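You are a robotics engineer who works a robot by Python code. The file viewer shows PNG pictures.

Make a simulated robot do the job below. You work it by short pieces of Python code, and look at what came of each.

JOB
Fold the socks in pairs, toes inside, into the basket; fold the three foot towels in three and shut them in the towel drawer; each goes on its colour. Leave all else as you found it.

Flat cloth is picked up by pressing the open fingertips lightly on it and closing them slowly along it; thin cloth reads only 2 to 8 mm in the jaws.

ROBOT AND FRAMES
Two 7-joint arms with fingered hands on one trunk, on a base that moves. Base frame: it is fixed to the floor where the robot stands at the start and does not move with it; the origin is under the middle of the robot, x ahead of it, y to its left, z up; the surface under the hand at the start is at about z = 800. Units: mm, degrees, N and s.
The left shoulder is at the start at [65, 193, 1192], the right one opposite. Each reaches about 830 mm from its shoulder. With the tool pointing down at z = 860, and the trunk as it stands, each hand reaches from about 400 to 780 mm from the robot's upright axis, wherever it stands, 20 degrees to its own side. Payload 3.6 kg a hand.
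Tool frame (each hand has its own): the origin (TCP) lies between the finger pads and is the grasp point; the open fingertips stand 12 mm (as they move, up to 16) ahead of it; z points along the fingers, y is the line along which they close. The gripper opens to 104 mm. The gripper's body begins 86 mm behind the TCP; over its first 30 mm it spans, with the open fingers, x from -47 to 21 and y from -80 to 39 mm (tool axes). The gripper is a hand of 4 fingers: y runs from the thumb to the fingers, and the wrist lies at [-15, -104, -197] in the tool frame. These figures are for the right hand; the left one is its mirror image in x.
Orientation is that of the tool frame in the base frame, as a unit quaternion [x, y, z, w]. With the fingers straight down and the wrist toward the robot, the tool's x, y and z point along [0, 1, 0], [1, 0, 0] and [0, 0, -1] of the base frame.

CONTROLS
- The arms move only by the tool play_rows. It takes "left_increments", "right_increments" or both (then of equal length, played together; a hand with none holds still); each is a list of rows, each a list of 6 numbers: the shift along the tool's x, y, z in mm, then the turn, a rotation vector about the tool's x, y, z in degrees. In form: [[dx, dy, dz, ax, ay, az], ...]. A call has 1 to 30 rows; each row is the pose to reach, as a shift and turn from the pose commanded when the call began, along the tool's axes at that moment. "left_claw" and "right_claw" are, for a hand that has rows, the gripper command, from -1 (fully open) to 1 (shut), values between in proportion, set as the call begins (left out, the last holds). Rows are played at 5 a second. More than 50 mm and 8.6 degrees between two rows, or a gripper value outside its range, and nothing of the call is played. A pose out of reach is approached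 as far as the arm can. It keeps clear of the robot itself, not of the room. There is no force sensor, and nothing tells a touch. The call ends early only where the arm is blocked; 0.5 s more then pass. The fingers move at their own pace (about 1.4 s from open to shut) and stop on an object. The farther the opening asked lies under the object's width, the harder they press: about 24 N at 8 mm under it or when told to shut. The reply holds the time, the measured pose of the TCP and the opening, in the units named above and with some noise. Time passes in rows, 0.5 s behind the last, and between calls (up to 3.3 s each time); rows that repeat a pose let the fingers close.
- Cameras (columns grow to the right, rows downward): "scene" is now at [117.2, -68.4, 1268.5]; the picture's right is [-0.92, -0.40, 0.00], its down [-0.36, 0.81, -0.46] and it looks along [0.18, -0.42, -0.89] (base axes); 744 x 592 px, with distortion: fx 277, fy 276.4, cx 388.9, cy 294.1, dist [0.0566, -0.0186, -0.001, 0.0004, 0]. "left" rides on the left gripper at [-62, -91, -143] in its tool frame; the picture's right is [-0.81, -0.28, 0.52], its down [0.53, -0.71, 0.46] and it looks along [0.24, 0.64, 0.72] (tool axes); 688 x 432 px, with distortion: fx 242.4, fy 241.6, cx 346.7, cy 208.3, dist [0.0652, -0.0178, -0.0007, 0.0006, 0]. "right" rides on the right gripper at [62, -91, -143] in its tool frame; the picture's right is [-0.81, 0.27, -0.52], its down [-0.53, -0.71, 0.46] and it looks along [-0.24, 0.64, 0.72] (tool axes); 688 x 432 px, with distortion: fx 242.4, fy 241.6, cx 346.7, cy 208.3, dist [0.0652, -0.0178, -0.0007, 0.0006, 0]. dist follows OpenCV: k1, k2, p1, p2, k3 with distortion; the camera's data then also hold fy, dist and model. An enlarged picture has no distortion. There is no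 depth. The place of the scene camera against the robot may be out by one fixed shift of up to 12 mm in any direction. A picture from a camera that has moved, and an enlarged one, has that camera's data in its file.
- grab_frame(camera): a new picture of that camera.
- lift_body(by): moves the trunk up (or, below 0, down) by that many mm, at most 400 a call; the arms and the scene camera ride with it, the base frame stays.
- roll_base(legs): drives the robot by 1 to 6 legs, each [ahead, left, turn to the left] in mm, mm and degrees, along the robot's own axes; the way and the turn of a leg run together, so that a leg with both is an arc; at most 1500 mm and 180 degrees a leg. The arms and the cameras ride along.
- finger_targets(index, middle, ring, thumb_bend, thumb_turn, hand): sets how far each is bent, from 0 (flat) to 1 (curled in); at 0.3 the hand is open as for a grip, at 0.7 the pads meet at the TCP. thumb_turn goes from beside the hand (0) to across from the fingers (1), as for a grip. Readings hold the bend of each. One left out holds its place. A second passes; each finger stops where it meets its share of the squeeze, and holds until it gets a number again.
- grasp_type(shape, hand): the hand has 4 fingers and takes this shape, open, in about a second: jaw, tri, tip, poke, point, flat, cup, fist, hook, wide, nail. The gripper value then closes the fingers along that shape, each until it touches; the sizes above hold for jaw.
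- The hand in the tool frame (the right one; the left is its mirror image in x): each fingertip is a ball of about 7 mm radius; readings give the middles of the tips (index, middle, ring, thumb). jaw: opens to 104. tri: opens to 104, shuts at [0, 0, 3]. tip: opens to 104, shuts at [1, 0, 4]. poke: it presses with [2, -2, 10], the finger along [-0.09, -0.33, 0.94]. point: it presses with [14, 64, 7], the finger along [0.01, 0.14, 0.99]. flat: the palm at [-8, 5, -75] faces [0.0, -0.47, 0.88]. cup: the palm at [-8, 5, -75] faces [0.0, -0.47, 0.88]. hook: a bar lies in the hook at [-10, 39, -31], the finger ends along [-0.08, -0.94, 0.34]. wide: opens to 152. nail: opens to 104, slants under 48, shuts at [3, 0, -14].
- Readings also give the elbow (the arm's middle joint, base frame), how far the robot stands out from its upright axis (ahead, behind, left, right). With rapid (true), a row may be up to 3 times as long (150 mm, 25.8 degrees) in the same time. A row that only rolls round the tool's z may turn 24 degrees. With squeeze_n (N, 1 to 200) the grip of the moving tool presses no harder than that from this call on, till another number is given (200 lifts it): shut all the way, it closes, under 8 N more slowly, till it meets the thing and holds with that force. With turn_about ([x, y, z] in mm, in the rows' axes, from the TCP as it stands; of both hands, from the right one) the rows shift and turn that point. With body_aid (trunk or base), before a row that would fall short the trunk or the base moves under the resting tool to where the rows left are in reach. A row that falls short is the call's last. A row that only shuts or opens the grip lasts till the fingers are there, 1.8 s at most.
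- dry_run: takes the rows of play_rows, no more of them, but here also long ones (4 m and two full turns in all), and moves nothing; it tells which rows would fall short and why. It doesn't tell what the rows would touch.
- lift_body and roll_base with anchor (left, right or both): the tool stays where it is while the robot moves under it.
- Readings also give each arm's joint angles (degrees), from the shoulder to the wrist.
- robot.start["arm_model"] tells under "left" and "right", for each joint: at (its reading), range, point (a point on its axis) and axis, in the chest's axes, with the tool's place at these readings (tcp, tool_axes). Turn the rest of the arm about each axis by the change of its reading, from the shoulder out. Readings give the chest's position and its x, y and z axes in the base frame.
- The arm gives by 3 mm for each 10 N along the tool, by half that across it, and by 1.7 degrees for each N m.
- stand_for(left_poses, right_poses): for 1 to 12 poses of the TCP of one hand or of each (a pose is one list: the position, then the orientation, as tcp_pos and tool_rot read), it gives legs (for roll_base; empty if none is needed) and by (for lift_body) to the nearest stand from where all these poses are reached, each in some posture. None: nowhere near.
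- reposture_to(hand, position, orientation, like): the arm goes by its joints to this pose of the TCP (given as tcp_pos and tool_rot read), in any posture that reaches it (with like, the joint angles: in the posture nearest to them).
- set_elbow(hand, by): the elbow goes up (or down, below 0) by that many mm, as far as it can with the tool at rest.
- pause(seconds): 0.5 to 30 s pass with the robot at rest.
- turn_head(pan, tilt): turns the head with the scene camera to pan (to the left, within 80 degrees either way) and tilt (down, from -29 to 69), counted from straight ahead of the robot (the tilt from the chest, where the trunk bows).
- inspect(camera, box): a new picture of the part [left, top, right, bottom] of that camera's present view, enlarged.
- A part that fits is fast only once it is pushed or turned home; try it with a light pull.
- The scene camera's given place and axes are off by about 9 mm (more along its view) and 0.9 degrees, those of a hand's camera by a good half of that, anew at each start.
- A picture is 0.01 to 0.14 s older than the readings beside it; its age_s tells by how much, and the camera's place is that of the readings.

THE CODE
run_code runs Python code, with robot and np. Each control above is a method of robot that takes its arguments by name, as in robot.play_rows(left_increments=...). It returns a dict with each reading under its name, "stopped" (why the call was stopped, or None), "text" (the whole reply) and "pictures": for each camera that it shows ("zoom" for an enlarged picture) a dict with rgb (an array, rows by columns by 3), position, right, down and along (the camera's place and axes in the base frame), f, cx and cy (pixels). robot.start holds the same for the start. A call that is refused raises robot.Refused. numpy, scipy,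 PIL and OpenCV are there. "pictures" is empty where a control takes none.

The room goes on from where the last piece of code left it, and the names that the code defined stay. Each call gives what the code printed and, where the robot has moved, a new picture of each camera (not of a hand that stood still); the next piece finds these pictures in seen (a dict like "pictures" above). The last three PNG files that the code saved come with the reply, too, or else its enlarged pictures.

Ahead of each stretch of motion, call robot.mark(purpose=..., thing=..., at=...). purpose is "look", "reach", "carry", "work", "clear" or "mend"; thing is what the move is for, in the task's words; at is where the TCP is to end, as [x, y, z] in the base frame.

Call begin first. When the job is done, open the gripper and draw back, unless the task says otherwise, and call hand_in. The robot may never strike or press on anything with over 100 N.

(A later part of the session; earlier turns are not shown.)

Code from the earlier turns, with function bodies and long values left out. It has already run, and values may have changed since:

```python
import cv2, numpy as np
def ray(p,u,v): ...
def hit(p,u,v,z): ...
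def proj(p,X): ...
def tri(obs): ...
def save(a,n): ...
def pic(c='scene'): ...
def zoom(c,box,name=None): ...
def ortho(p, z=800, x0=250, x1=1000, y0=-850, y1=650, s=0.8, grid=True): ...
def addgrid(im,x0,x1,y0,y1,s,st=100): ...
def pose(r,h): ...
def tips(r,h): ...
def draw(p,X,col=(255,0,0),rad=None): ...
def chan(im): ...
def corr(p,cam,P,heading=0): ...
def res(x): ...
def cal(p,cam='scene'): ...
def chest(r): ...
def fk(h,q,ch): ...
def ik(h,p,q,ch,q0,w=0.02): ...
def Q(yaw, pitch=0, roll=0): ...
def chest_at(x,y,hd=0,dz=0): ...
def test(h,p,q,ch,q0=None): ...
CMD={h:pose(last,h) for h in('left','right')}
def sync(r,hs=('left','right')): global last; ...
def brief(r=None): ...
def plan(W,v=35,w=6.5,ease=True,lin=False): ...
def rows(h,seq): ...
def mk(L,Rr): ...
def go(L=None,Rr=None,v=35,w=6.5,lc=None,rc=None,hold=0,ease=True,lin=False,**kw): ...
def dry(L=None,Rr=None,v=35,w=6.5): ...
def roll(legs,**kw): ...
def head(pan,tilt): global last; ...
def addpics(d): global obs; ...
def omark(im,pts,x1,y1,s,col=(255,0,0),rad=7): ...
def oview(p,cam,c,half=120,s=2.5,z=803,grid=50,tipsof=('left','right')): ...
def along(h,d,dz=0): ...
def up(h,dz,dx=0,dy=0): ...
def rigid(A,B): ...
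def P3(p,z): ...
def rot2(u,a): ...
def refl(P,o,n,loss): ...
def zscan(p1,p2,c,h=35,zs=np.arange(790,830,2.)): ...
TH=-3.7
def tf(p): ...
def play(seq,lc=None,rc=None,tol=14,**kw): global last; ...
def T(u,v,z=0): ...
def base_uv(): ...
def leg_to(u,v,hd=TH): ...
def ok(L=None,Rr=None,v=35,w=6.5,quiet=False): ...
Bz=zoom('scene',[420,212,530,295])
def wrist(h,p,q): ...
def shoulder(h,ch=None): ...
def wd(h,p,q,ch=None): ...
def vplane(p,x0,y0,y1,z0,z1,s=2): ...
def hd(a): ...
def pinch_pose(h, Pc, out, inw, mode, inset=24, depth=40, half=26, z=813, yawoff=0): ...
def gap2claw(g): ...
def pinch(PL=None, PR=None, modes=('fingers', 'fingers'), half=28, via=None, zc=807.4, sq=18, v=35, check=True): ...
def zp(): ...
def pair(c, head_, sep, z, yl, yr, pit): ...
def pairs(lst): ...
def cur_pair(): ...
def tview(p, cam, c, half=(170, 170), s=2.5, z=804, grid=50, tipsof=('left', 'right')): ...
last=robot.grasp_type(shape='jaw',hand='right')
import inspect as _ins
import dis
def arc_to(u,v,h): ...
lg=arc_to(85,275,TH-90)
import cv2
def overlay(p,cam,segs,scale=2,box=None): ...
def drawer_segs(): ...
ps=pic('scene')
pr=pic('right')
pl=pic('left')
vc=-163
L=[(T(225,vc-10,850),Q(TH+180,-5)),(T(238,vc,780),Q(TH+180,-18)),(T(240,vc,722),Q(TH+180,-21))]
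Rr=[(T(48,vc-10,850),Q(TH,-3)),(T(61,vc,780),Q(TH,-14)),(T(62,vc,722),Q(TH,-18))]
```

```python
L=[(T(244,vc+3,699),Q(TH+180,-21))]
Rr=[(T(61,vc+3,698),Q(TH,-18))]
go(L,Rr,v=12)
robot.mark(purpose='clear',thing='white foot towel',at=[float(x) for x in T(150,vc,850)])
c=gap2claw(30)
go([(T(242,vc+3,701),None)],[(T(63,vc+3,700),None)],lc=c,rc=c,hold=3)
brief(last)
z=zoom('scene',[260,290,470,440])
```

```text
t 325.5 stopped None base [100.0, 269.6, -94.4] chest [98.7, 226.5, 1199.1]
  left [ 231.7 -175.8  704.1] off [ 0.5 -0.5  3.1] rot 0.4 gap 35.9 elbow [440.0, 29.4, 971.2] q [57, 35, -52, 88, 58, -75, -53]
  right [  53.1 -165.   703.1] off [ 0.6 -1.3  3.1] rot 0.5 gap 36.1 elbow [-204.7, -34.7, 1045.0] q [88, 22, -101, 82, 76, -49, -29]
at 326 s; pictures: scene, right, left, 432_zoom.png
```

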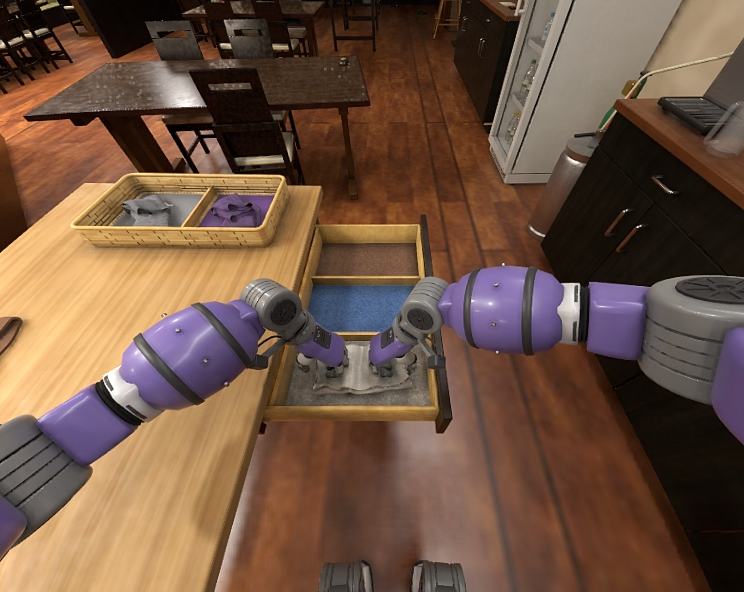

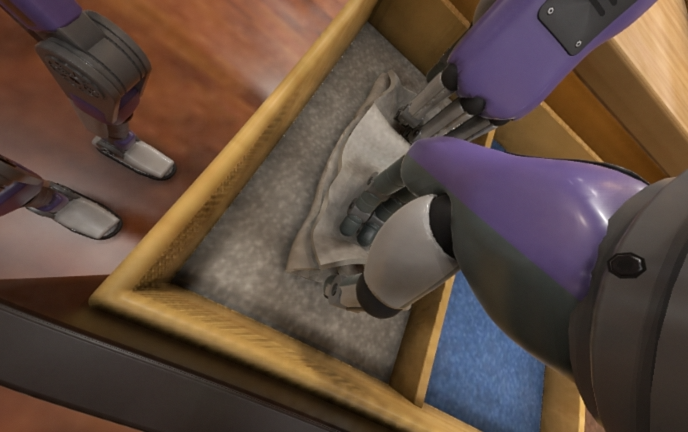

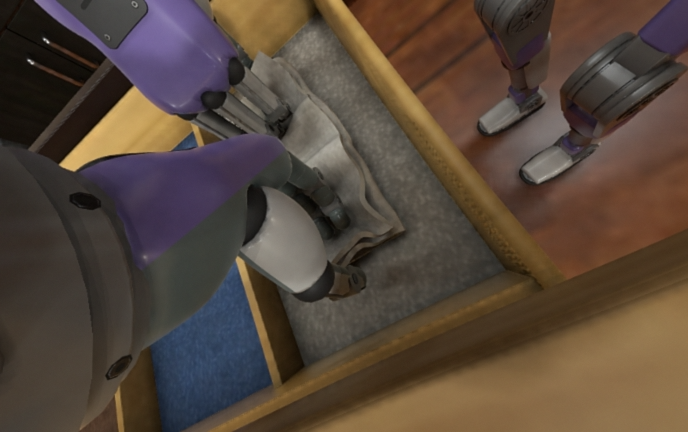

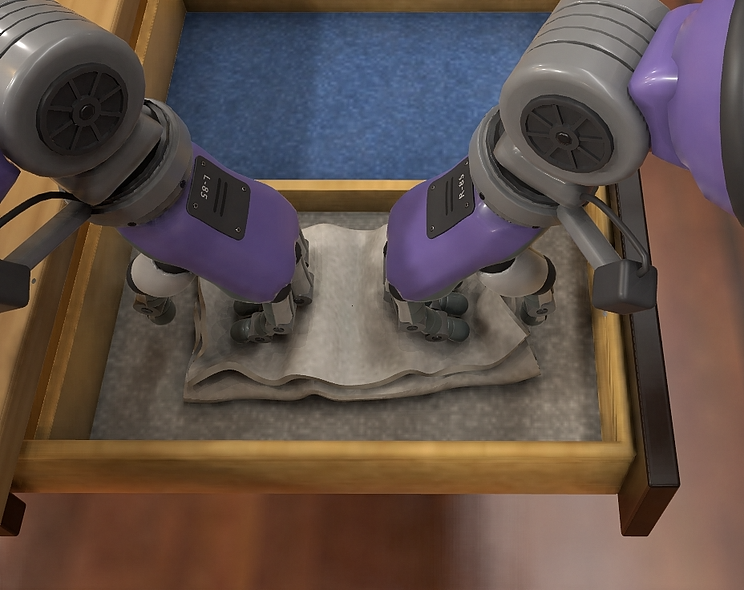

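```python
robot.mark(purpose='work',thing='white foot towel (smooth it flat)',at=[float(x) for x in T(150,vc,704)])
go([(T(255,vc+3,703),None)],[(T(50,vc+3,702),None)],v=8,ease=False)
robot.mark(purpose='clear',thing='white foot towel',at=[float(x) for x in T(150,vc,900)])
L=[(T(254,vc+3,725),None),(T(240,vc,800),Q(TH+180,-15)),(T(250,vc-20,930),Q(TH+200,5))]
Rr=[(T(51,vc+3,725),None),(T(60,vc,800),Q(TH,-12)),(T(0,vc-20,930),Q(TH-20,5))]
print(ok(L,Rr))
go(L,Rr,v=32); brief(last)
z=zoom('scene',[260,290,470,440])
```

```text
True
t 328.7 stopped None base [100.0, 269.6, -94.4] chest [99.9, 224.8, 1199.4]
  left [ 238.5 -200.2  930.8] off [ 0.8 -1.4  0.8] rot 0.1 gap 29.8 elbow [512.1, 48.7, 1023.3] q [57, 50, -25, 112, 84, -76, -33]
  right [ -10.4 -182.3  932.8] off [1.4 0.3 2.8] rot 0.3 gap 31.5 elbow [-346.2, 39.6, 1138.0] q [100, 55, -84, 114, 89, -46, -16]
at 329 s; pictures: scene, right, left, 437_zoom.png
```

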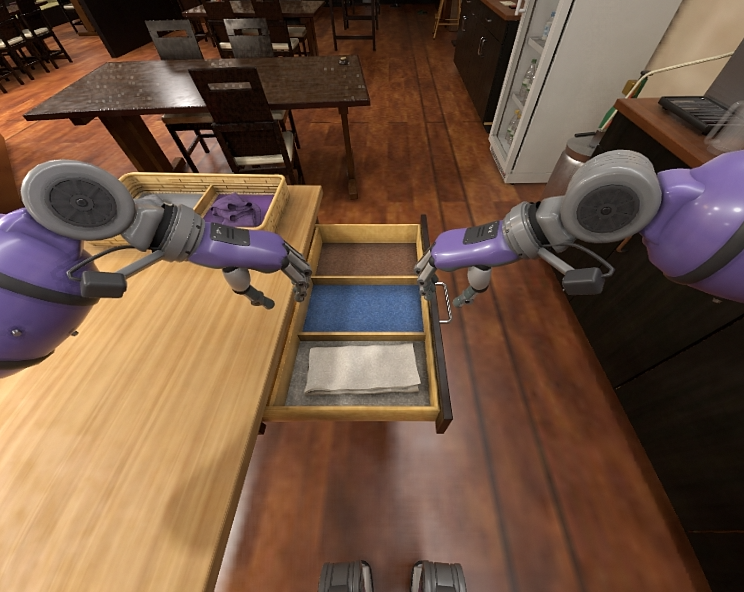

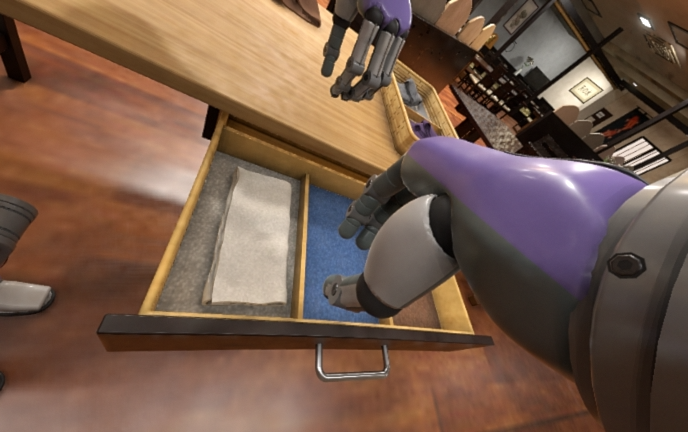

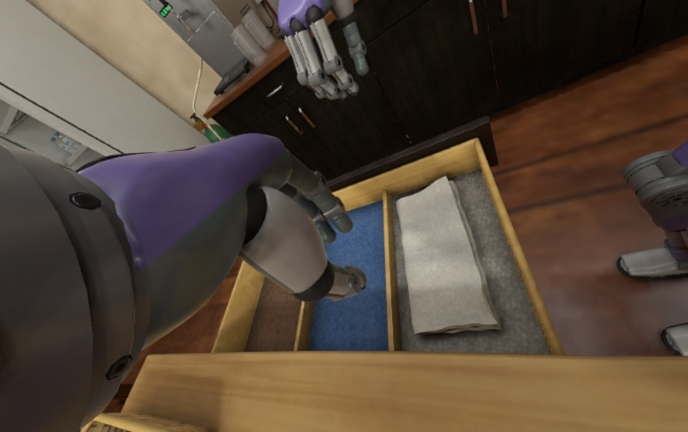

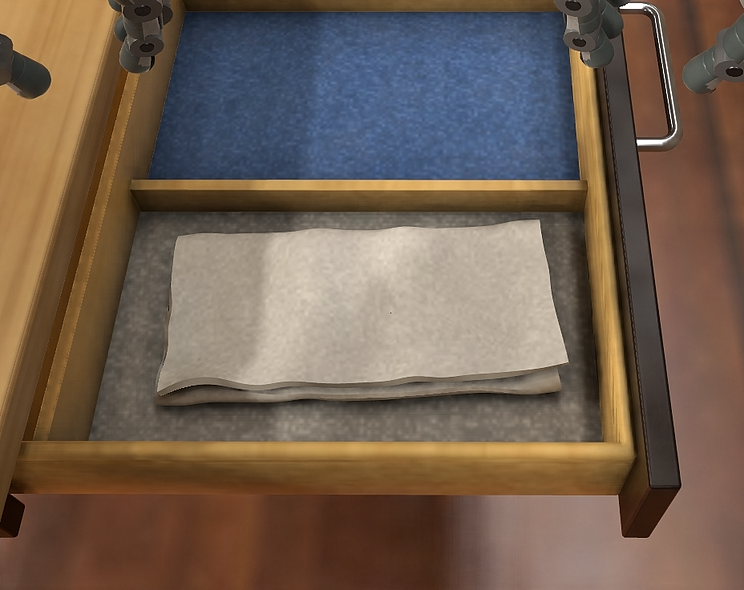

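```python
lg=arc_to(105,190,TH); print(lg)
robot.mark(purpose='reach',thing='blue foot towel',at=[850,40,830])
roll([lg]); brief(last); print(base_uv())
ps=pic('scene')
c=cal(ps,'scene'); print(proj(c,P3((880,50),810)) if False else proj(c,np.array([880,50,810.])), proj(c,np.array([880,-200,810.])))
```

```text
[85.34273029705919, -48.95215482365649, 90.7]
t 332.8 stopped None base [123.1, 184.4, -4.3] chest [168.3, 180.1, 1199.6]
  left [593.5 318.1 928.8] off [0. 0. 0.] rot 0.0 gap 29.8 elbow [345.5, 589.9, 1024.1] q [57, 50, -25, 111, 84, -76, -33]
  right [575.6  70.7 932.1] off [0. 0. 0.] rot 0.0 gap 31.5 elbow [349.0, -264.0, 1138.6] q [101, 55, -84, 114, 89, -47, -16]
(array([111., 192.]), -4.3)
[[419.967 228.962]] [[515.697 223.563]]
at 333 s; pictures: scene, right, left
```

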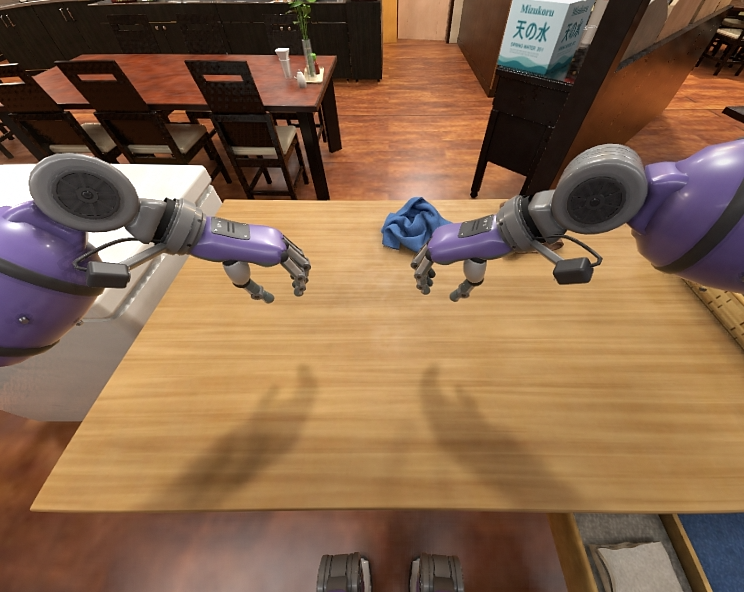

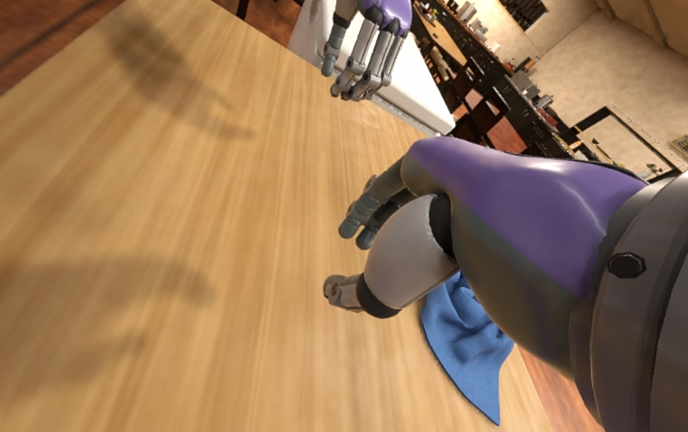

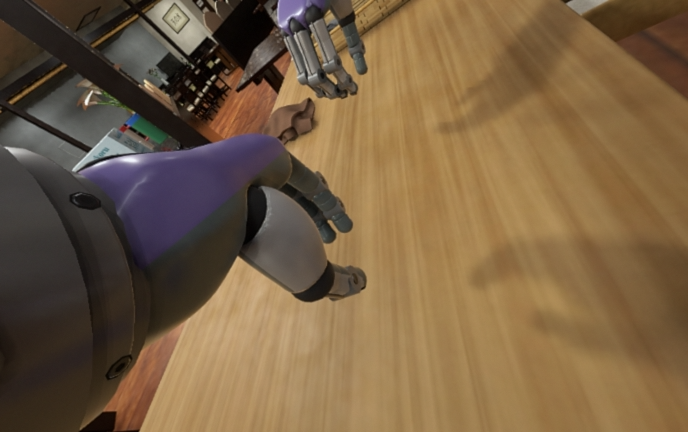

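```python
zb1=zoom('scene',[365,180,485,275]); zb2=zoom('right',[400,255,570,432]); 
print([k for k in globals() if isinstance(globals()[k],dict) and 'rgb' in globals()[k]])
```

```text
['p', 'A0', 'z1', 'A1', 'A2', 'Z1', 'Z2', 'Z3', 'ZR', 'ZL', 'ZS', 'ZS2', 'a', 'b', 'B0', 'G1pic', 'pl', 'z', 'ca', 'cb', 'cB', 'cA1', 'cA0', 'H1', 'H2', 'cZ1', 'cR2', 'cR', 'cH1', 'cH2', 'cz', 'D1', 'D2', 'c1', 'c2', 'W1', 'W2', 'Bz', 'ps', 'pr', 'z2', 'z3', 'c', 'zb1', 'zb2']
at 333 s; pictures: 442_zoom.png, 443_zoom.png
```

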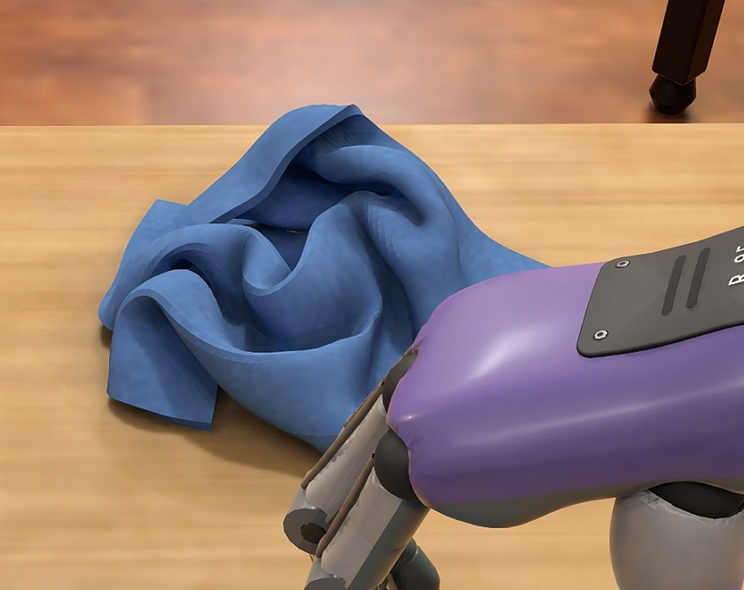

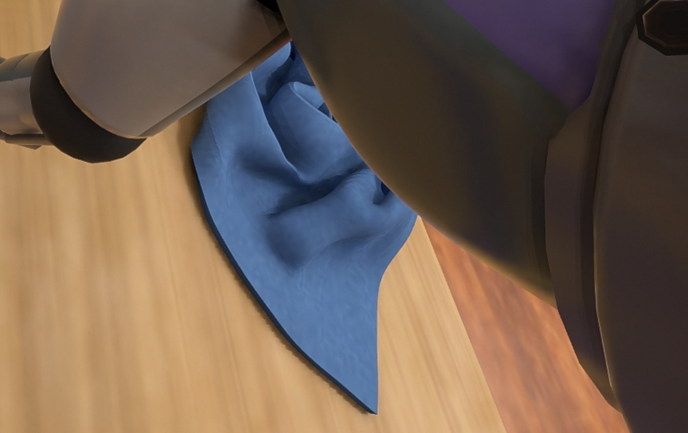

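```python
for k in ['Bz','Z1','Z2','Z3','ZS','ZS2','H1','H2','W1','W2']:
    p=globals()[k]; print(k,p['rgb'].shape,np.round(p['position']),round(p['f']), np.round(proj(p,np.array([860,60,820.]))))
save(Bz['rgb'],'bz.png')
zb3=zoom('scene',[375,205,435,260])
```

```text
Bz (590, 744, 3) [ 325.  289. 1290.] 1904 [[320. 327.]]
Z1 (590, 744, 3) [ 169.  -38. 1284.] 756 [[-292. -118.]]
Z2 (590, 744, 3) [ 169.  -38. 1284.] 870 [[-544.  266.]]
Z3 (590, 744, 3) [ 169.  -38. 1284.] 687 [[-16.  66.]]
ZS (590, 744, 3) [ 169.  -38. 1284.] 1502 [[-1323.  -288.]]
ZS2 (590, 744, 3) [ 169.  -38. 1284.] 1647 [[-146. -552.]]
H1 (590, 744, 3) [ 203. -117. 1284.] 1524 [[ -793. -1134.]]
H2 (590, 744, 3) [ 203. -117. 1284.] 1490 [[  -91. -1007.]]
W1 (590, 744, 3) [ 325.  289. 1290.] 1929 [[1284.  335.]]
W2 (433, 688, 3) [ 497.   14. 1036.] 1150 [[745. 835.]]
at 333 s; pictures: bz.png
```

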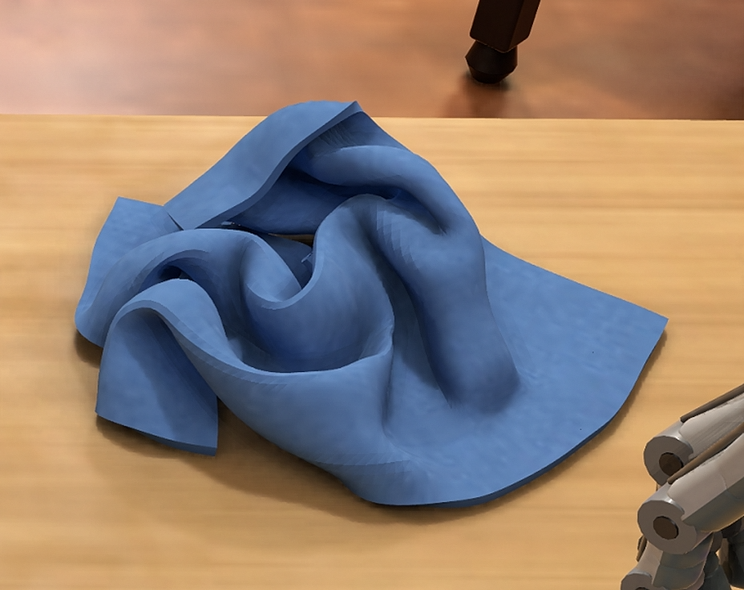

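```python
save(zb3['rgb'],'zb3.png')
cB_=cal(Bz,'scene'); c1_=cal(zb1,'scene'); c2_=cal(zb2,'right')
for nm,a,b in [('A',(96,412),(107,395)),('B',(216,453),(211,429)),('C',(118,197),(157,199)),('D',(355,101),(354,104)),('E',(165,206),(187,205))]:
    r=tri([(cB_,*a),(c1_,*b)]); print(nm,r, )
r=tri([(cB_,667,320),(c2_,377,412)]); print('F',r)
for nm,a in [('A',(96,412)),('B',(216,453)),('C',(118,197)),('F',(667,320)),('G',(370,500)),('H',(480,235))]:
    print(nm,np.round(hit(cB_,*a,804)))
save(tview(Bz,'scene',(880,100),(150,150),s=3,z=804),'tv.png')
```

```text
A (array([838.68 , 150.587, 802.655]), [0.4699321864363589, 0.46993218643616136])
B (array([816.924, 110.421, 801.106]), [0.25118136363474824, 0.2511813636345835])
C (array([966.892, 121.04 , 802.861]), [0.00772186872685806, 0.007721868726709935])
D (array([948.547,  39.274, 858.343]), [0.02389116422859409, 0.023891164228581483])
E (array([933.74 , 110.508, 822.75 ]), [0.01816060420951542, 0.018160604209682116])
F (array([873.045, -72.49 , 807.654]), [0.07808558529420563, 0.07808558529420984])
A [838. 151. 804.]
B [814. 111. 804.]
C [965. 121. 804.]
F [877. -75. 804.]
G [788.  62. 804.]
H [932. -19. 804.]
at 333 s; pictures: zb3.png, tv.png
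```

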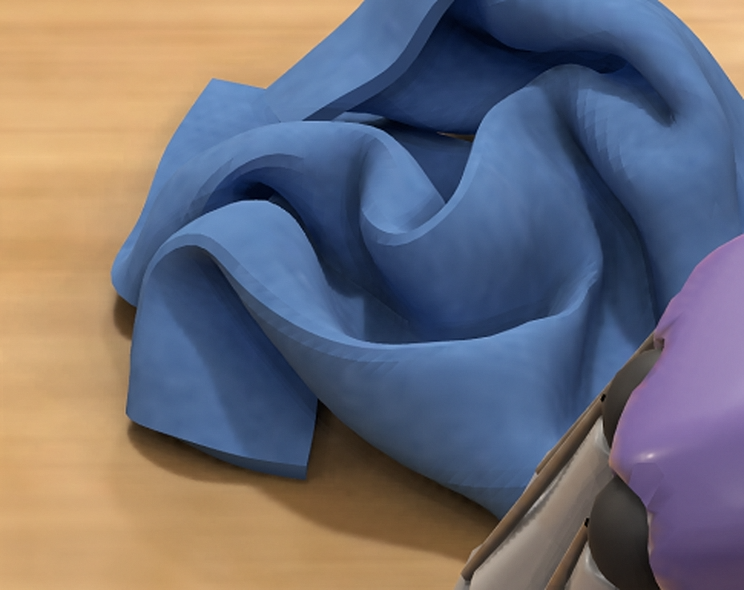

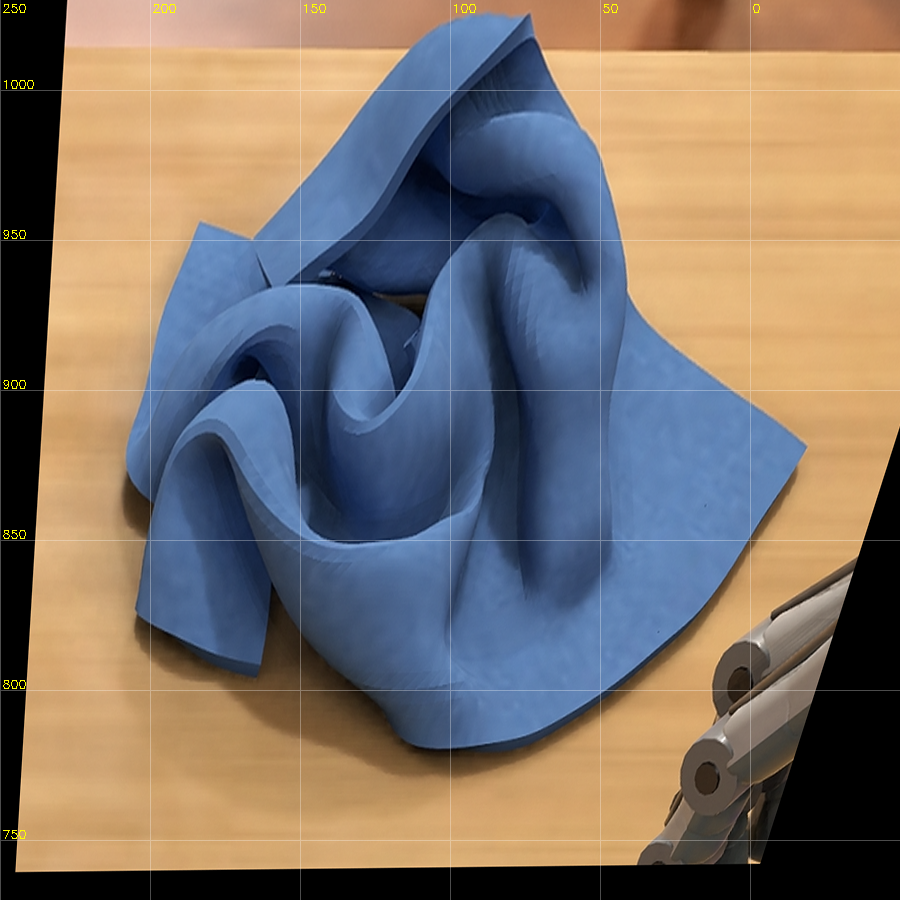

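```python
import io,contextlib
def short_dis(f):
    out=[]
    for i in dis.get_instructions(f):
        if i.opname in('RESUME','PUSH_NULL','NOT_TAKEN'): continue
        a=i.argrepr
        nm={'LOAD_FAST':'','LOAD_CONST':'#','LOAD_GLOBAL':'g:','LOAD_ATTR':'.','STORE_FAST':'=>','BINARY_OP':'op','CALL':'call','LOAD_FAST_LOAD_FAST':'','BINARY_SUBSCR':'[]','LOAD_DEREF':'d:'}.get(i.opname,i.opname+' ')
        out.append(('\n' if i.starts_line else '')+nm+(a.replace(' + NULL|self','').replace(' + NULL','') if a else (str(i.arg) if i.arg is not None else '')))
    print(' '.join(out))
short_dis(pinch_pose); short_dis(pinch)
```

```text
g:hd out call1 g:hd inw call1 STORE_FAST_STORE_FAST i, o 
g:np .array Pc #None #2 BINARY_SLICE  g:float call2 i, inset op* op+ o, depth half op- op* op- =>c 
g:P3 c, z call2 mode #'fingers' COMPARE_OP bool(==) POP_JUMP_IF_FALSE to L1 g:Q out, yawoff op+ #-2 call2 BUILD_TUPLE 2 RETURN_VALUE  g:Q out #0 COMPARE_OP bool(>) POP_JUMP_IF_FALSE to L2 out #180 op- yawoff op+ JUMP_FORWARD to L3 out #180 op+ yawoff op+ #4 call2 BUILD_TUPLE 2 RETURN_VALUE 

#'left' PL BUILD_TUPLE 2 #'right' PR BUILD_TUPLE 2 BUILD_TUPLE 2 GET_ITER  LOAD_FAST_AND_CLEAR h LOAD_FAST_AND_CLEAR P_ SWAP 3 BUILD_LIST 0 SWAP 2 GET_ITER  FOR_ITER to L3 UNPACK_SEQUENCE 2 STORE_FAST_STORE_FAST h, P_ P_ POP_JUMP_IF_NOT_NONE to L2 JUMP_BACKWARD to L1 h LIST_APPEND 2 JUMP_BACKWARD to L1 END_FOR  POP_TOP  =>hs =>h =>P_ PL, PR #('left', 'right') BUILD_CONST_KEY_MAP 2 =>PP g:dict g:zip #('left', 'right') modes call2 call1 =>md 
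hs GET_ITER  LOAD_FAST_AND_CLEAR h SWAP 2 BUILD_MAP 0 SWAP 2 GET_ITER  FOR_ITER to L7 STORE_FAST_LOAD_FAST h, h via TO_BOOL  POP_JUMP_IF_FALSE to L5 g:list via, h [] call1 JUMP_FORWARD to L6 BUILD_LIST 0 PP, h [] #0 [] g:np .array BUILD_LIST 0 #(0, 0, 26) LIST_EXTEND 1 call1 op+ PP, h [] #1 [] BUILD_TUPLE 2 PP, h [] #0 [] g:np .array BUILD_LIST 0 #(0, 0, 9) LIST_EXTEND 1 call1 op+ PP, h [] #1 [] BUILD_TUPLE 2 PP, h [] BUILD_LIST 3 op+ MAP_ADD 2 JUMP_BACKWARD to L4 END_FOR  POP_TOP  =>W =>h 
g:len W, hs #0 [] [] call1 #3 op- =>nv g:gap2claw #2 half op* #15 op- call1 =>c 
g:ok W .get #'left' call1 W .get #'right' call1 call2 TO_BOOL  POP_JUMP_IF_TRUE to L8 LOAD_ASSERTION_ERROR  RAISE_VARARGS 1 
g:go W .get #'left' call1 W .get #'right' call1 v BUILD_LIST 1 nv op* v #16 #6 BUILD_LIST 3 op+ #8 PL POP_JUMP_IF_NONE to L9 c JUMP_FORWARD to L10 #None PR POP_JUMP_IF_NONE to L11 c JUMP_FORWARD to L12 #None #('v', 'w', 'lc', 'rc') CALL_KW 6 POP_TOP  
BUILD_MAP 0 =>W 
hs GET_ITER  FOR_ITER to L18 =>h 
g:tips g:last h call2 =>t md, h [] #'fingers' COMPARE_OP bool(==) POP_JUMP_IF_FALSE to L14 g:min t #(0, 2) [] t #(1, 2) [] call2 JUMP_FORWARD to L15 t #(3, 2) [] =>zo 
g:pose g:last h call2 #0 [] #2 [] g:CMD h [] #0 [] #2 [] op- =>off 
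g:float g:np .clip zc zo op- #-3 #1.0 call3 call1 =>dz g:print h #'outer tip z' g:round zo #1 call2 #'tips z' t #None #None BUILD_SLICE 2 #2 BUILD_TUPLE 2 [] .round #1 call1 #'off' g:round off #1 call2 #'dz' g:round dz #1 call2 call9 POP_TOP  
md, h [] #'fingers' COMPARE_OP bool(==) POP_JUMP_IF_FALSE to L16 #-1 JUMP_FORWARD to L17 #1 =>sg 
g:along h sg #2 op* dz call3 #None BUILD_TUPLE 2 g:along h sg half #9 op- op* dz call3 #None BUILD_TUPLE 2 BUILD_LIST 2 W, h STORE_SUBSCR  JUMP_BACKWARD to L13 
END_FOR  POP_TOP  
g:go W .get #'left' call1 W .get #'right' call1 #2.1 #6 BUILD_LIST 2 #False PL POP_JUMP_IF_NONE to L19 #1 JUMP_FORWARD to L20 #None PR POP_JUMP_IF_NONE to L21 #1 JUMP_FORWARD to L22 #None #3 sq #('v', 'ease', 'lc', 'rc', 'hold', 'squeeze_n') CALL_KW 8 POP_TOP  
hs GET_ITER  FOR_ITER to L24 =>h g:print h g:pose g:last h call2 #0 [] #'gap' g:last h #'_finger_gap' op+ [] g:last h #'_fingertips' op+ [] call5 POP_TOP  JUMP_BACKWARD to L23 END_FOR  POP_TOP  RETURN_CONST None 
SWAP 2 POP_TOP  
SWAP 3 =>P_ =>h RERAISE 0 
SWAP 2 POP_TOP  
SWAP 2 =>h RERAISE 0
at 333 s; pictures: none, as the robot has not moved
```

```python
PR=pinch_pose('right',(876,-74),-45.5,44.5,'fingers',inset=22,depth=40,half=25,z=813,yawoff=4)
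print(PR[0], wd('right',*PR))
for pit in [-2,5,10,15]:
    q=Q(-41.5,pit)
    via=[(np.array([720,10,915.]),Q(15,10)),(PR[0]+np.array([-25,15,65]),Q(-35,pit+3))]
    print(pit, wd('right',PR[0],q), ok(None,via+[(PR[0],q)],w=8))
print(shoulder('right') if True else '', last['trunk travel left (down, up)'])
```

```text
[881.178 -47.881 813.   ] 651
right hand would fall short: row 14, 15, 16 (row 14: the arm is stretched; short by 10.0 mm and 2.0 degrees; the last pose is in reach with the trunk moved by -150.0 mm; with body_aid the robot looks for a place from which the rows are in reach)
right fingertips at the last pose, as now bent (base frame): [[902.0, -58.0, 808.0], [890.0, -71.0, 808.0], [880.0, -83.0, 812.0], [865.0, -32.0, 811.0]]
-2 651 False
right hand would fall short: row 15, 16 (row 15: the arm is stretched; short by 33.0 mm and 3.0 degrees; the last pose is in reach with the trunk moved by -100.0 mm; with body_aid the robot looks for a place from which the rows are in reach)
right fingertips at the last pose, as now bent (base frame): [[902.0, -59.0, 811.0], [891.0, -71.0, 811.0], [880.0, -83.0, 815.0], [865.0, -33.0, 808.0]]
5 639 False
right hand would fall short: row 15, 16 (row 15: the arm is stretched; short by 21.0 mm and 2.0 degrees; the last pose is in reach with the trunk moved by -100.0 mm; with body_aid the robot looks for a place from which the rows are in reach)
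right fingertips at the last pose, as now bent (base frame): [[902.0, -59.0, 813.0], [891.0, -71.0, 813.0], [880.0, -83.0, 816.0], [865.0, -33.0, 806.0]]
10 631 False
right hand would fall short: row 15, 16 (row 15: the arm is stretched; short by 13.0 mm and 1.0 degrees; the last pose is in reach with the trunk moved by -50.0 mm; with body_aid the robot looks for a place from which the rows are in reach)
right fingertips at the last pose, as now bent (base frame): [[902.0, -59.0, 815.0], [891.0, -71.0, 815.0], [879.0, -83.0, 818.0], [866.0, -33.0, 804.0]]
15 626 False
[ 171.874  -13.291 1190.707] [-423.0, 114.0]
at 333 s; pictures: scene
```

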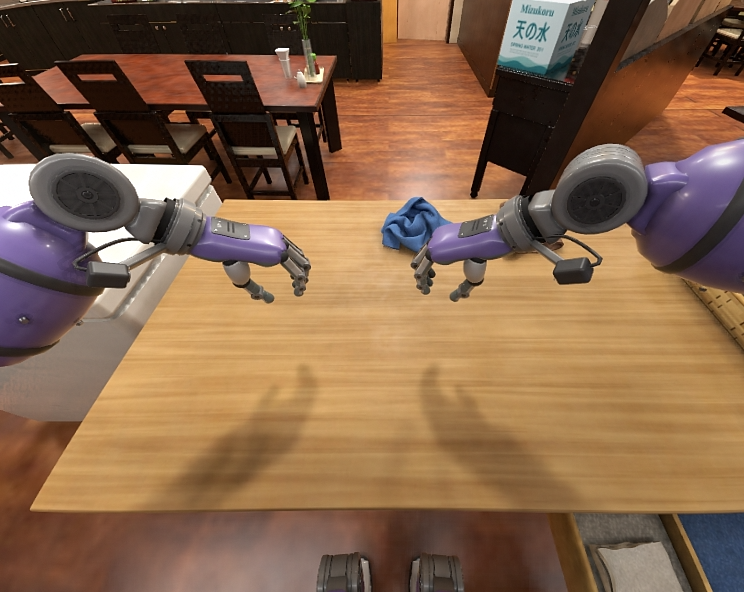

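```python
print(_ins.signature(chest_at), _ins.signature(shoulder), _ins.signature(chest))
short_dis(chest_at)
print(last['stands out'], last['chest axes'])
print(robot.stand_for(right_poses=[list(PR[0])+list(PR[1].as_quat())])['text'])
```

```text
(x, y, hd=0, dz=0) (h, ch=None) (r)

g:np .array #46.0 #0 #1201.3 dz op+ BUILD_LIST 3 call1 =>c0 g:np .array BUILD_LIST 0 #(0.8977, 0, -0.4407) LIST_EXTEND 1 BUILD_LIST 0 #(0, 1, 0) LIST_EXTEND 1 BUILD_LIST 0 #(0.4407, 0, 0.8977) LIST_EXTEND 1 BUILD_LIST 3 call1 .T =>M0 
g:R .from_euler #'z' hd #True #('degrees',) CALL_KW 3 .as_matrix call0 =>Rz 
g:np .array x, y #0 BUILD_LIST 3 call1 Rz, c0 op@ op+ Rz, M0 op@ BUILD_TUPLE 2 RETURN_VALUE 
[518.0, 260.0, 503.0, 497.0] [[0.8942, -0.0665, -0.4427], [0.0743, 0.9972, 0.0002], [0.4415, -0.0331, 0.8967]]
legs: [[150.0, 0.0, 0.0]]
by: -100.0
at 333 s; pictures: scene
```

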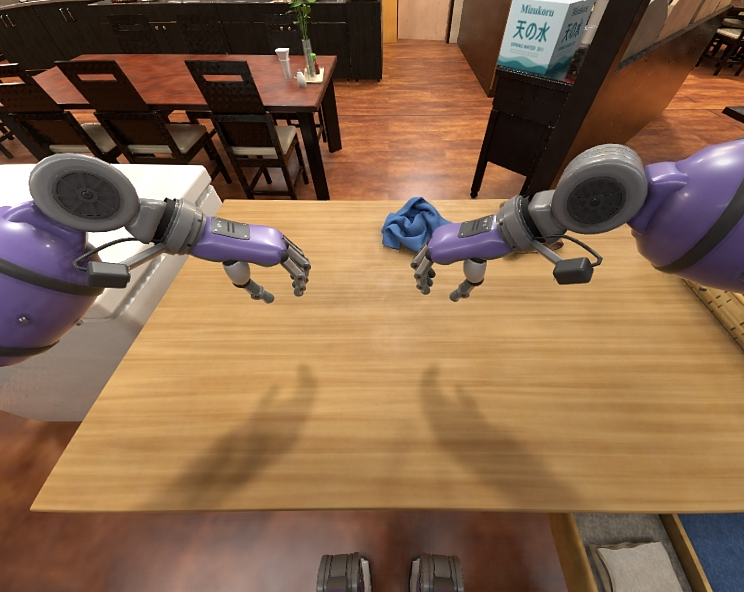

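```python
robot.mark(purpose='reach',thing='blue foot towel (corner)',at=[float(x) for x in PR[0]])
roll([[75,0,0]]); print(base_uv(), last['stopped'])
r=robot.grasp_type(shape='tip',hand='right'); last=r
via=[(np.array([770,10,912.]),Q(15,8)),(PR[0]+np.array([-15,10,62]),Q(-35,2))]
print(wd('right',*PR), ok(None,via+[PR],w=8))
brief(last)
ps=pic('scene'); pr=pic('right'); save(ps['rgb'],'s.png')
```

```text
(array([184., 191.]), -4.3) None
580 True
t 335.1 stopped None base [195.9, 178.9, -4.3] chest [243.1, 175.7, 1201.1]
  left [667.4 312.5 930. ] off [-0.3  0.   0.3] rot 0.0 gap 29.8 elbow [421.7, 587.7, 1025.4] q [57, 50, -25, 111, 84, -76, -33]
  right [651.4  64.1 931.2] off [-0.3 -0.1  0.3] rot 0.1 gap 99.1 elbow [424.4, -271.5, 1137.3] q [100, 55, -84, 114, 89, -47, -16]
at 335 s; pictures: scene, right, left, s.png
```

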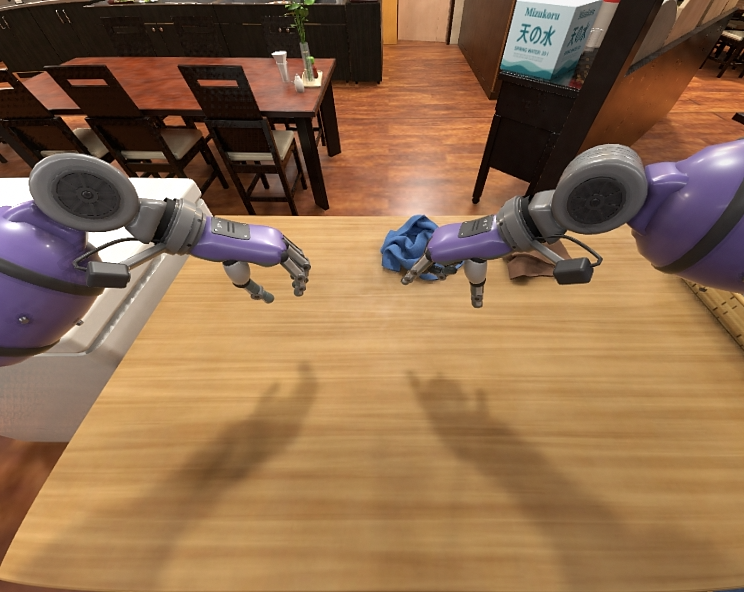

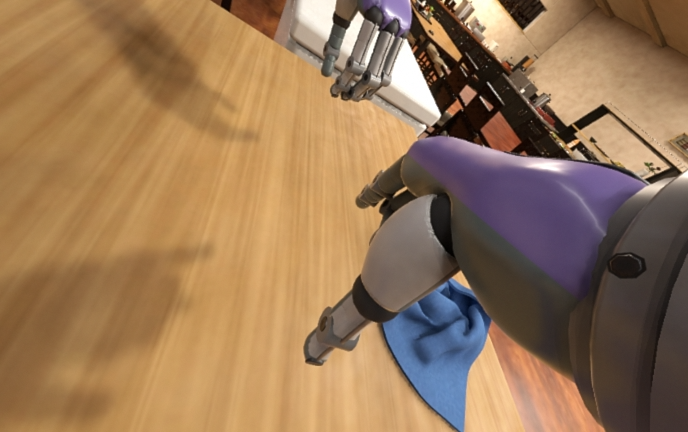

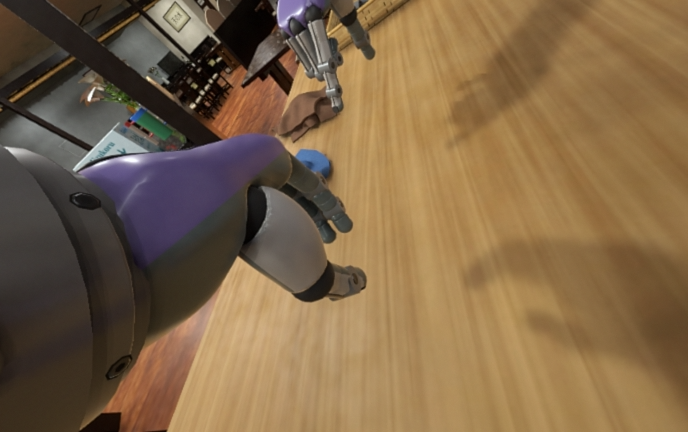

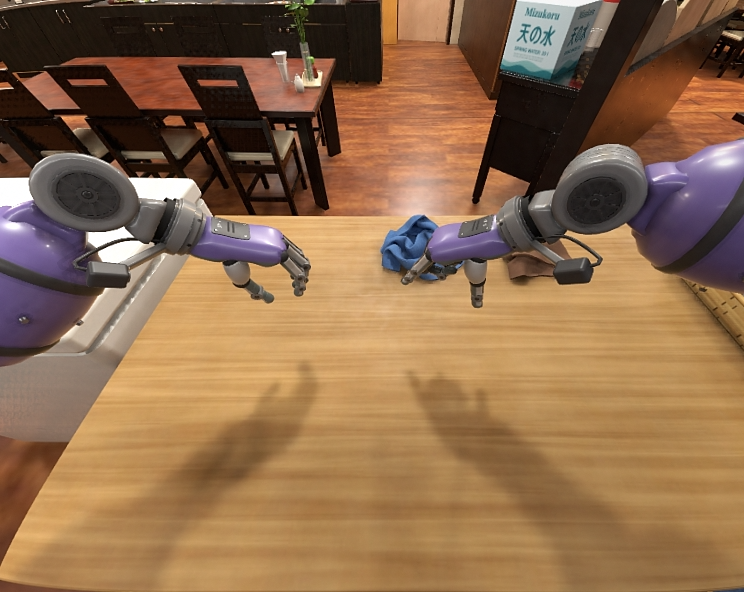

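```python
c=gap2claw(35)
go(None,via+[(PR[0]+np.array([0,0,32]),PR[1])],w=8,rc=c); brief(last)
ps=pic('scene'); pr=pic('right')
zb4=zoom('scene',[365,200,485,295])
save(oview(pr,'right',(880,-30),(110,110),4,804,20),'ov.png')
```

```text
t 338.6 stopped None base [195.9, 178.9, -4.3] chest [242.0, 175.3, 1199.2]
  left [667.4 312.4 930.1] off [-0.3 -0.1  0.4] rot 0.0 gap 29.8 elbow [421.7, 587.7, 1025.4] q [57, 50, -25, 111, 84, -76, -33]
  right [882.1 -46.6 845.1] off [0.9 1.3 0.1] rot 0.2 gap 35.3 elbow [534.3, -96.5, 1089.1] q [96, 16, -75, 48, 35, -72, 76]
at 339 s; pictures: scene, right, ov.png
```

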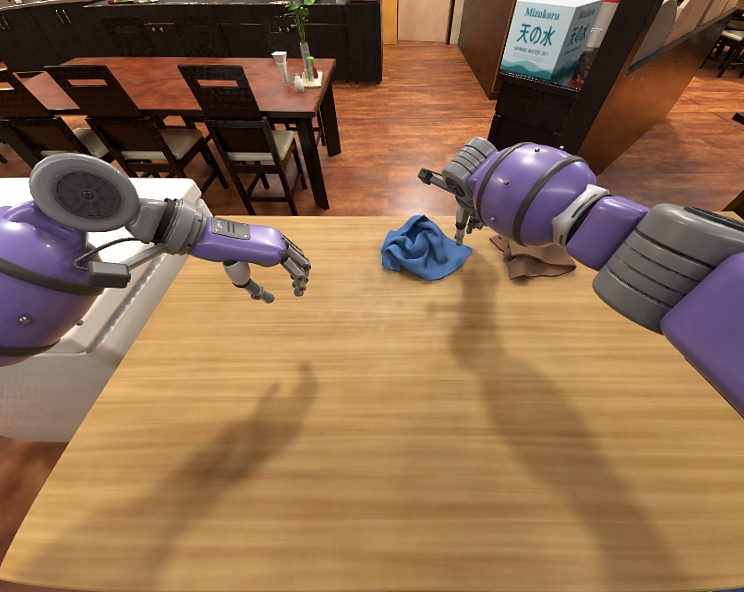

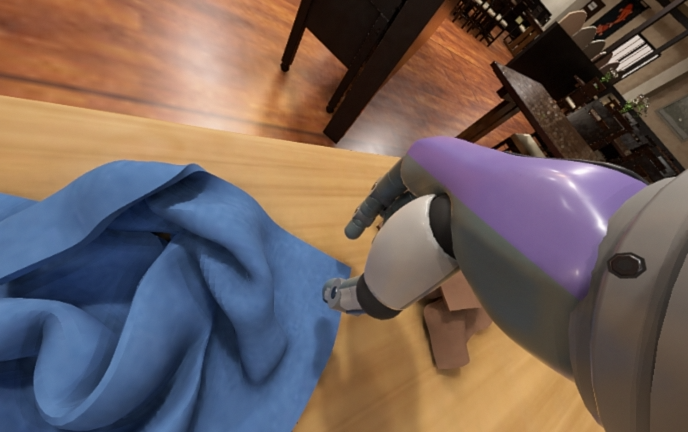

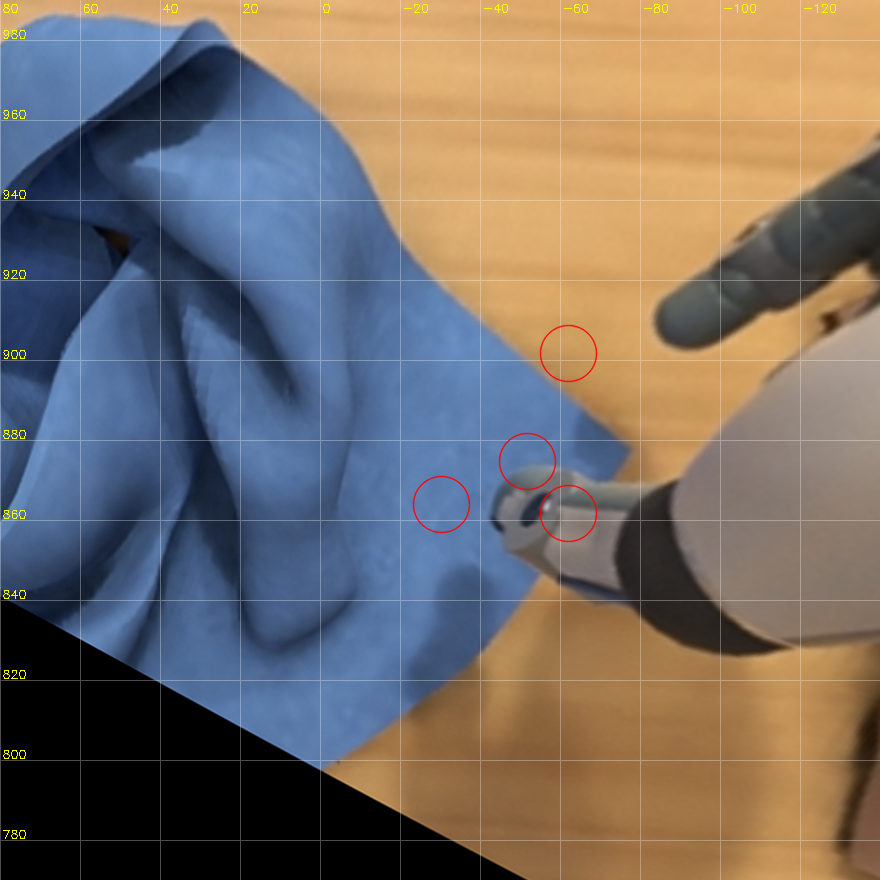

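```python
save(zb4['rgb'],'zb4.png'); zr=zoom('right',[0,140,260,320]); save(zr['rgb'],'zr.png')
zb5=zoom('scene',[378,210,438,258]); save(zb5['rgb'],'zb5.png')
```

```text
at 339 s; pictures: zb4.png, zr.png, zb5.png
```

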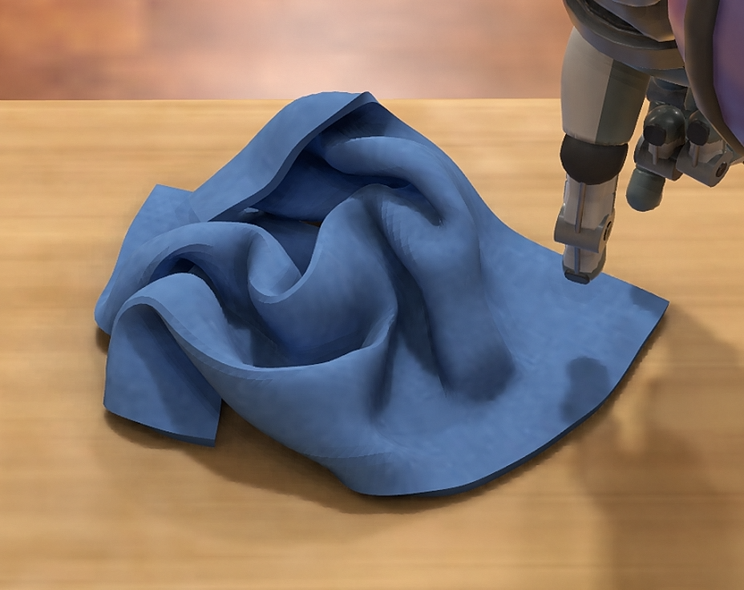

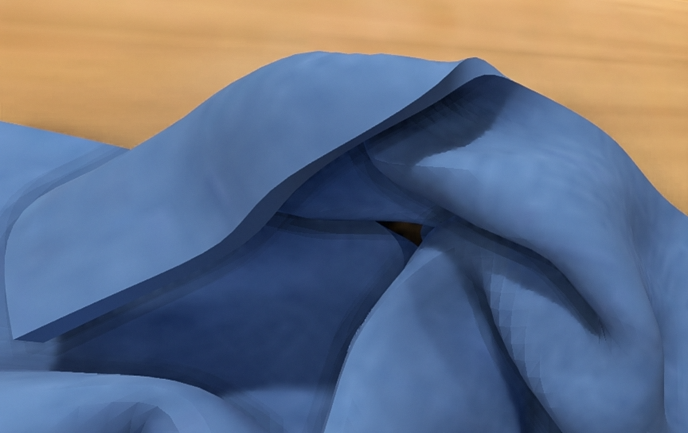

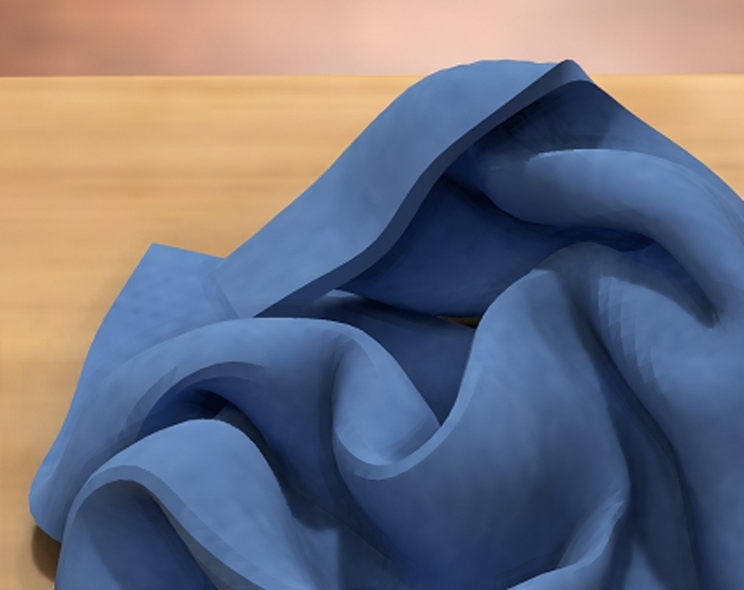

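```python
cr=cal(zr,'right'); c4=cal(zb4,'scene'); c5=cal(zb5,'scene')
def ray(c,u,v):
    a=hit(c,u,v,700); b=hit(c,u,v,900); return np.array(a),np.array(b)
# epipolar lines of zr points on zb5
pts={'E':(13,338),'e1':(110,297),'e2':(200,255),'e3':(280,185),'D':(472,60),'l1':(6,250),'l2':(20,208),'l3':(130,150),'r1':(100,375),'r2':(200,392),'hole':(380,222)}
img=zb5['rgb'].copy()
for k,(u,v) in pts.items():
    P=np.array([hit(cr,u,v,z) for z in range(800,871,10)])
    uv=np.array([proj(c5,x) for x in P]).reshape(-1,2)
    cv2.polylines(img,[uv.astype(np.int32)],False,(255,0,0),1)
    for i,x in enumerate(uv): cv2.circle(img,(int(x[0]),int(x[1])),2,(255,255,0) if i in(0,5) else (255,0,0),-1)
    cv2.putText(img,k,(int(uv[0,0]),int(uv[0,1])-4),0,0.45,(255,255,255),1)
save(img,'ep.png')
print(cr['position'],c5['position'])
```

```text
Traceback (most recent call last):
  File "code130", line 3, in ray
    a=hit(c,u,v,700); b=hit(c,u,v,900); return np.array(a),np.array(b)
  File "code2", line 14, in hit
    w=ray(p,u,v); o=np.array(p['position'])
  File "code130", line 3, in ray
    a=hit(c,u,v,700); b=hit(c,u,v,900); return np.array(a),np.array(b)
  File "code2", line 14, in hit
    w=ray(p,u,v); o=np.array(p['position'])
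RecursionError: maximum recursion depth exceeded
at 339 s; pictures: none, as the robot has not moved
```

```python
print([k for k in ps if k!='rgb'], [k for k in zr if k!='rgb'])
def ray(p,u,v):
    fx=p['f']; fy=p.get('fy',fx) or fx
    K=np.array([[fx,0,p['cx']],[0,fy,p['cy']],[0,0,1.]])
    d=p.get('dist',None); d=np.zeros(5) if d is None else np.array(d,float)
    x,y=cv2.undistortPointsIter(np.array([[[u,v]]],float),K,d,None,None,(cv2.TERM_CRITERIA_COUNT|cv2.TERM_CRITERIA_EPS,50,1e-9))[0,0]
    w=np.array(p['right'])*x+np.array(p['down'])*y+np.array(p['along'])
    return w/np.linalg.norm(w)
for p_ in (cal(ps,'scene'),cal(pr,'right'),cr):
    print(proj(p_,hit(p_,60,380,804)))
print(tri([(cB_,96,412),(c1_,107,395)]))
img=zb5['rgb'].copy()
for k,(u,v) in pts.items():
    P=np.array([hit(cr,u,v,z) for z in range(800,871,10)])
    uv=np.array([proj(c5,x) for x in P]).reshape(-1,2)
    cv2.polylines(img,[uv.astype(np.int32)],False,(255,0,0),1)
    for i,x in enumerate(uv): cv2.circle(img,(int(x[0]),int(x[1])),2,(255,255,0) if i in(0,5) else (255,0,0),-1)
    cv2.putText(img,k,(int(uv[0,0]),int(uv[0,1])-4),0,0.45,(255,255,255),1)
save(img,'ep.png')
print(cr['position'],c5['position'])
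```

```text
['position', 'right', 'down', 'along', 'f', 'cx', 'cy', 'fy', 'dist', 'model', 'age_s'] ['position', 'right', 'down', 'along', 'f', 'cx', 'cy', 'age_s']
[[ 60.02  380.002]]
[[ 60.009 379.99 ]]
[[ 60.002 379.995]]
(array([838.68 , 150.587, 802.655]), [0.4699321864363589, 0.46993218643616136])
[861.608  50.565 988.483] [ 381.501  163.323 1272.841]
at 339 s; pictures: ep.png
```

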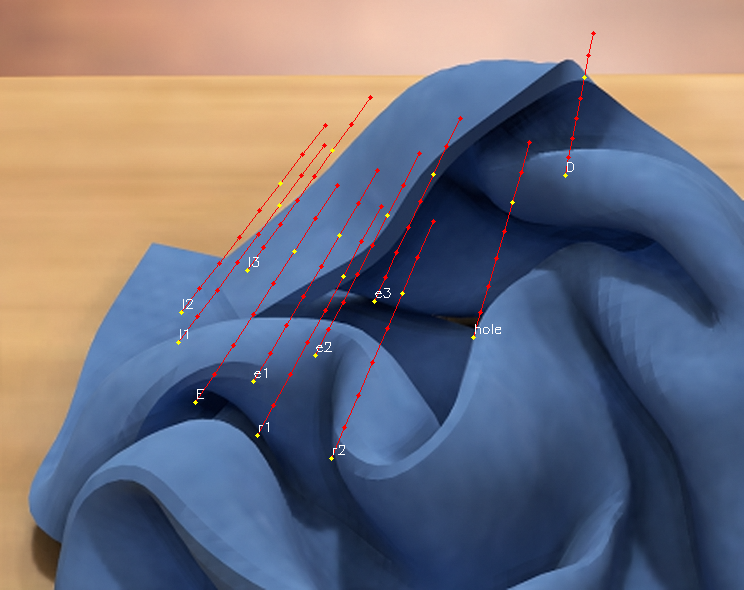

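```python
for k,z in {'E':826,'e1':831,'e2':840,'e3':856,'D':856,'l1':825,'l2':821,'l3':805,'r1':837,'r2':832}.items():
    print(k,np.round(hit(cr,*pts[k],z)))
save(oview(zr,'right',(930,90),(70,70),6,830,10),'ov.png')
save(oview(zb5,'scene',(930,90),(70,70),6,830,10),'ov2.png')
```

```text
E [911. 107. 826.]
e1 [914.  95. 831.]
e2 [917.  81. 840.]
e3 [922.  68. 856.]
D [949.  35. 856.]
l1 [928. 109. 825.]
l2 [938. 109. 821.]
l3 [957. 100. 805.]
r1 [899.  94. 837.]
r2 [893.  83. 832.]
at 339 s; pictures: ov.png, ov2.png
```

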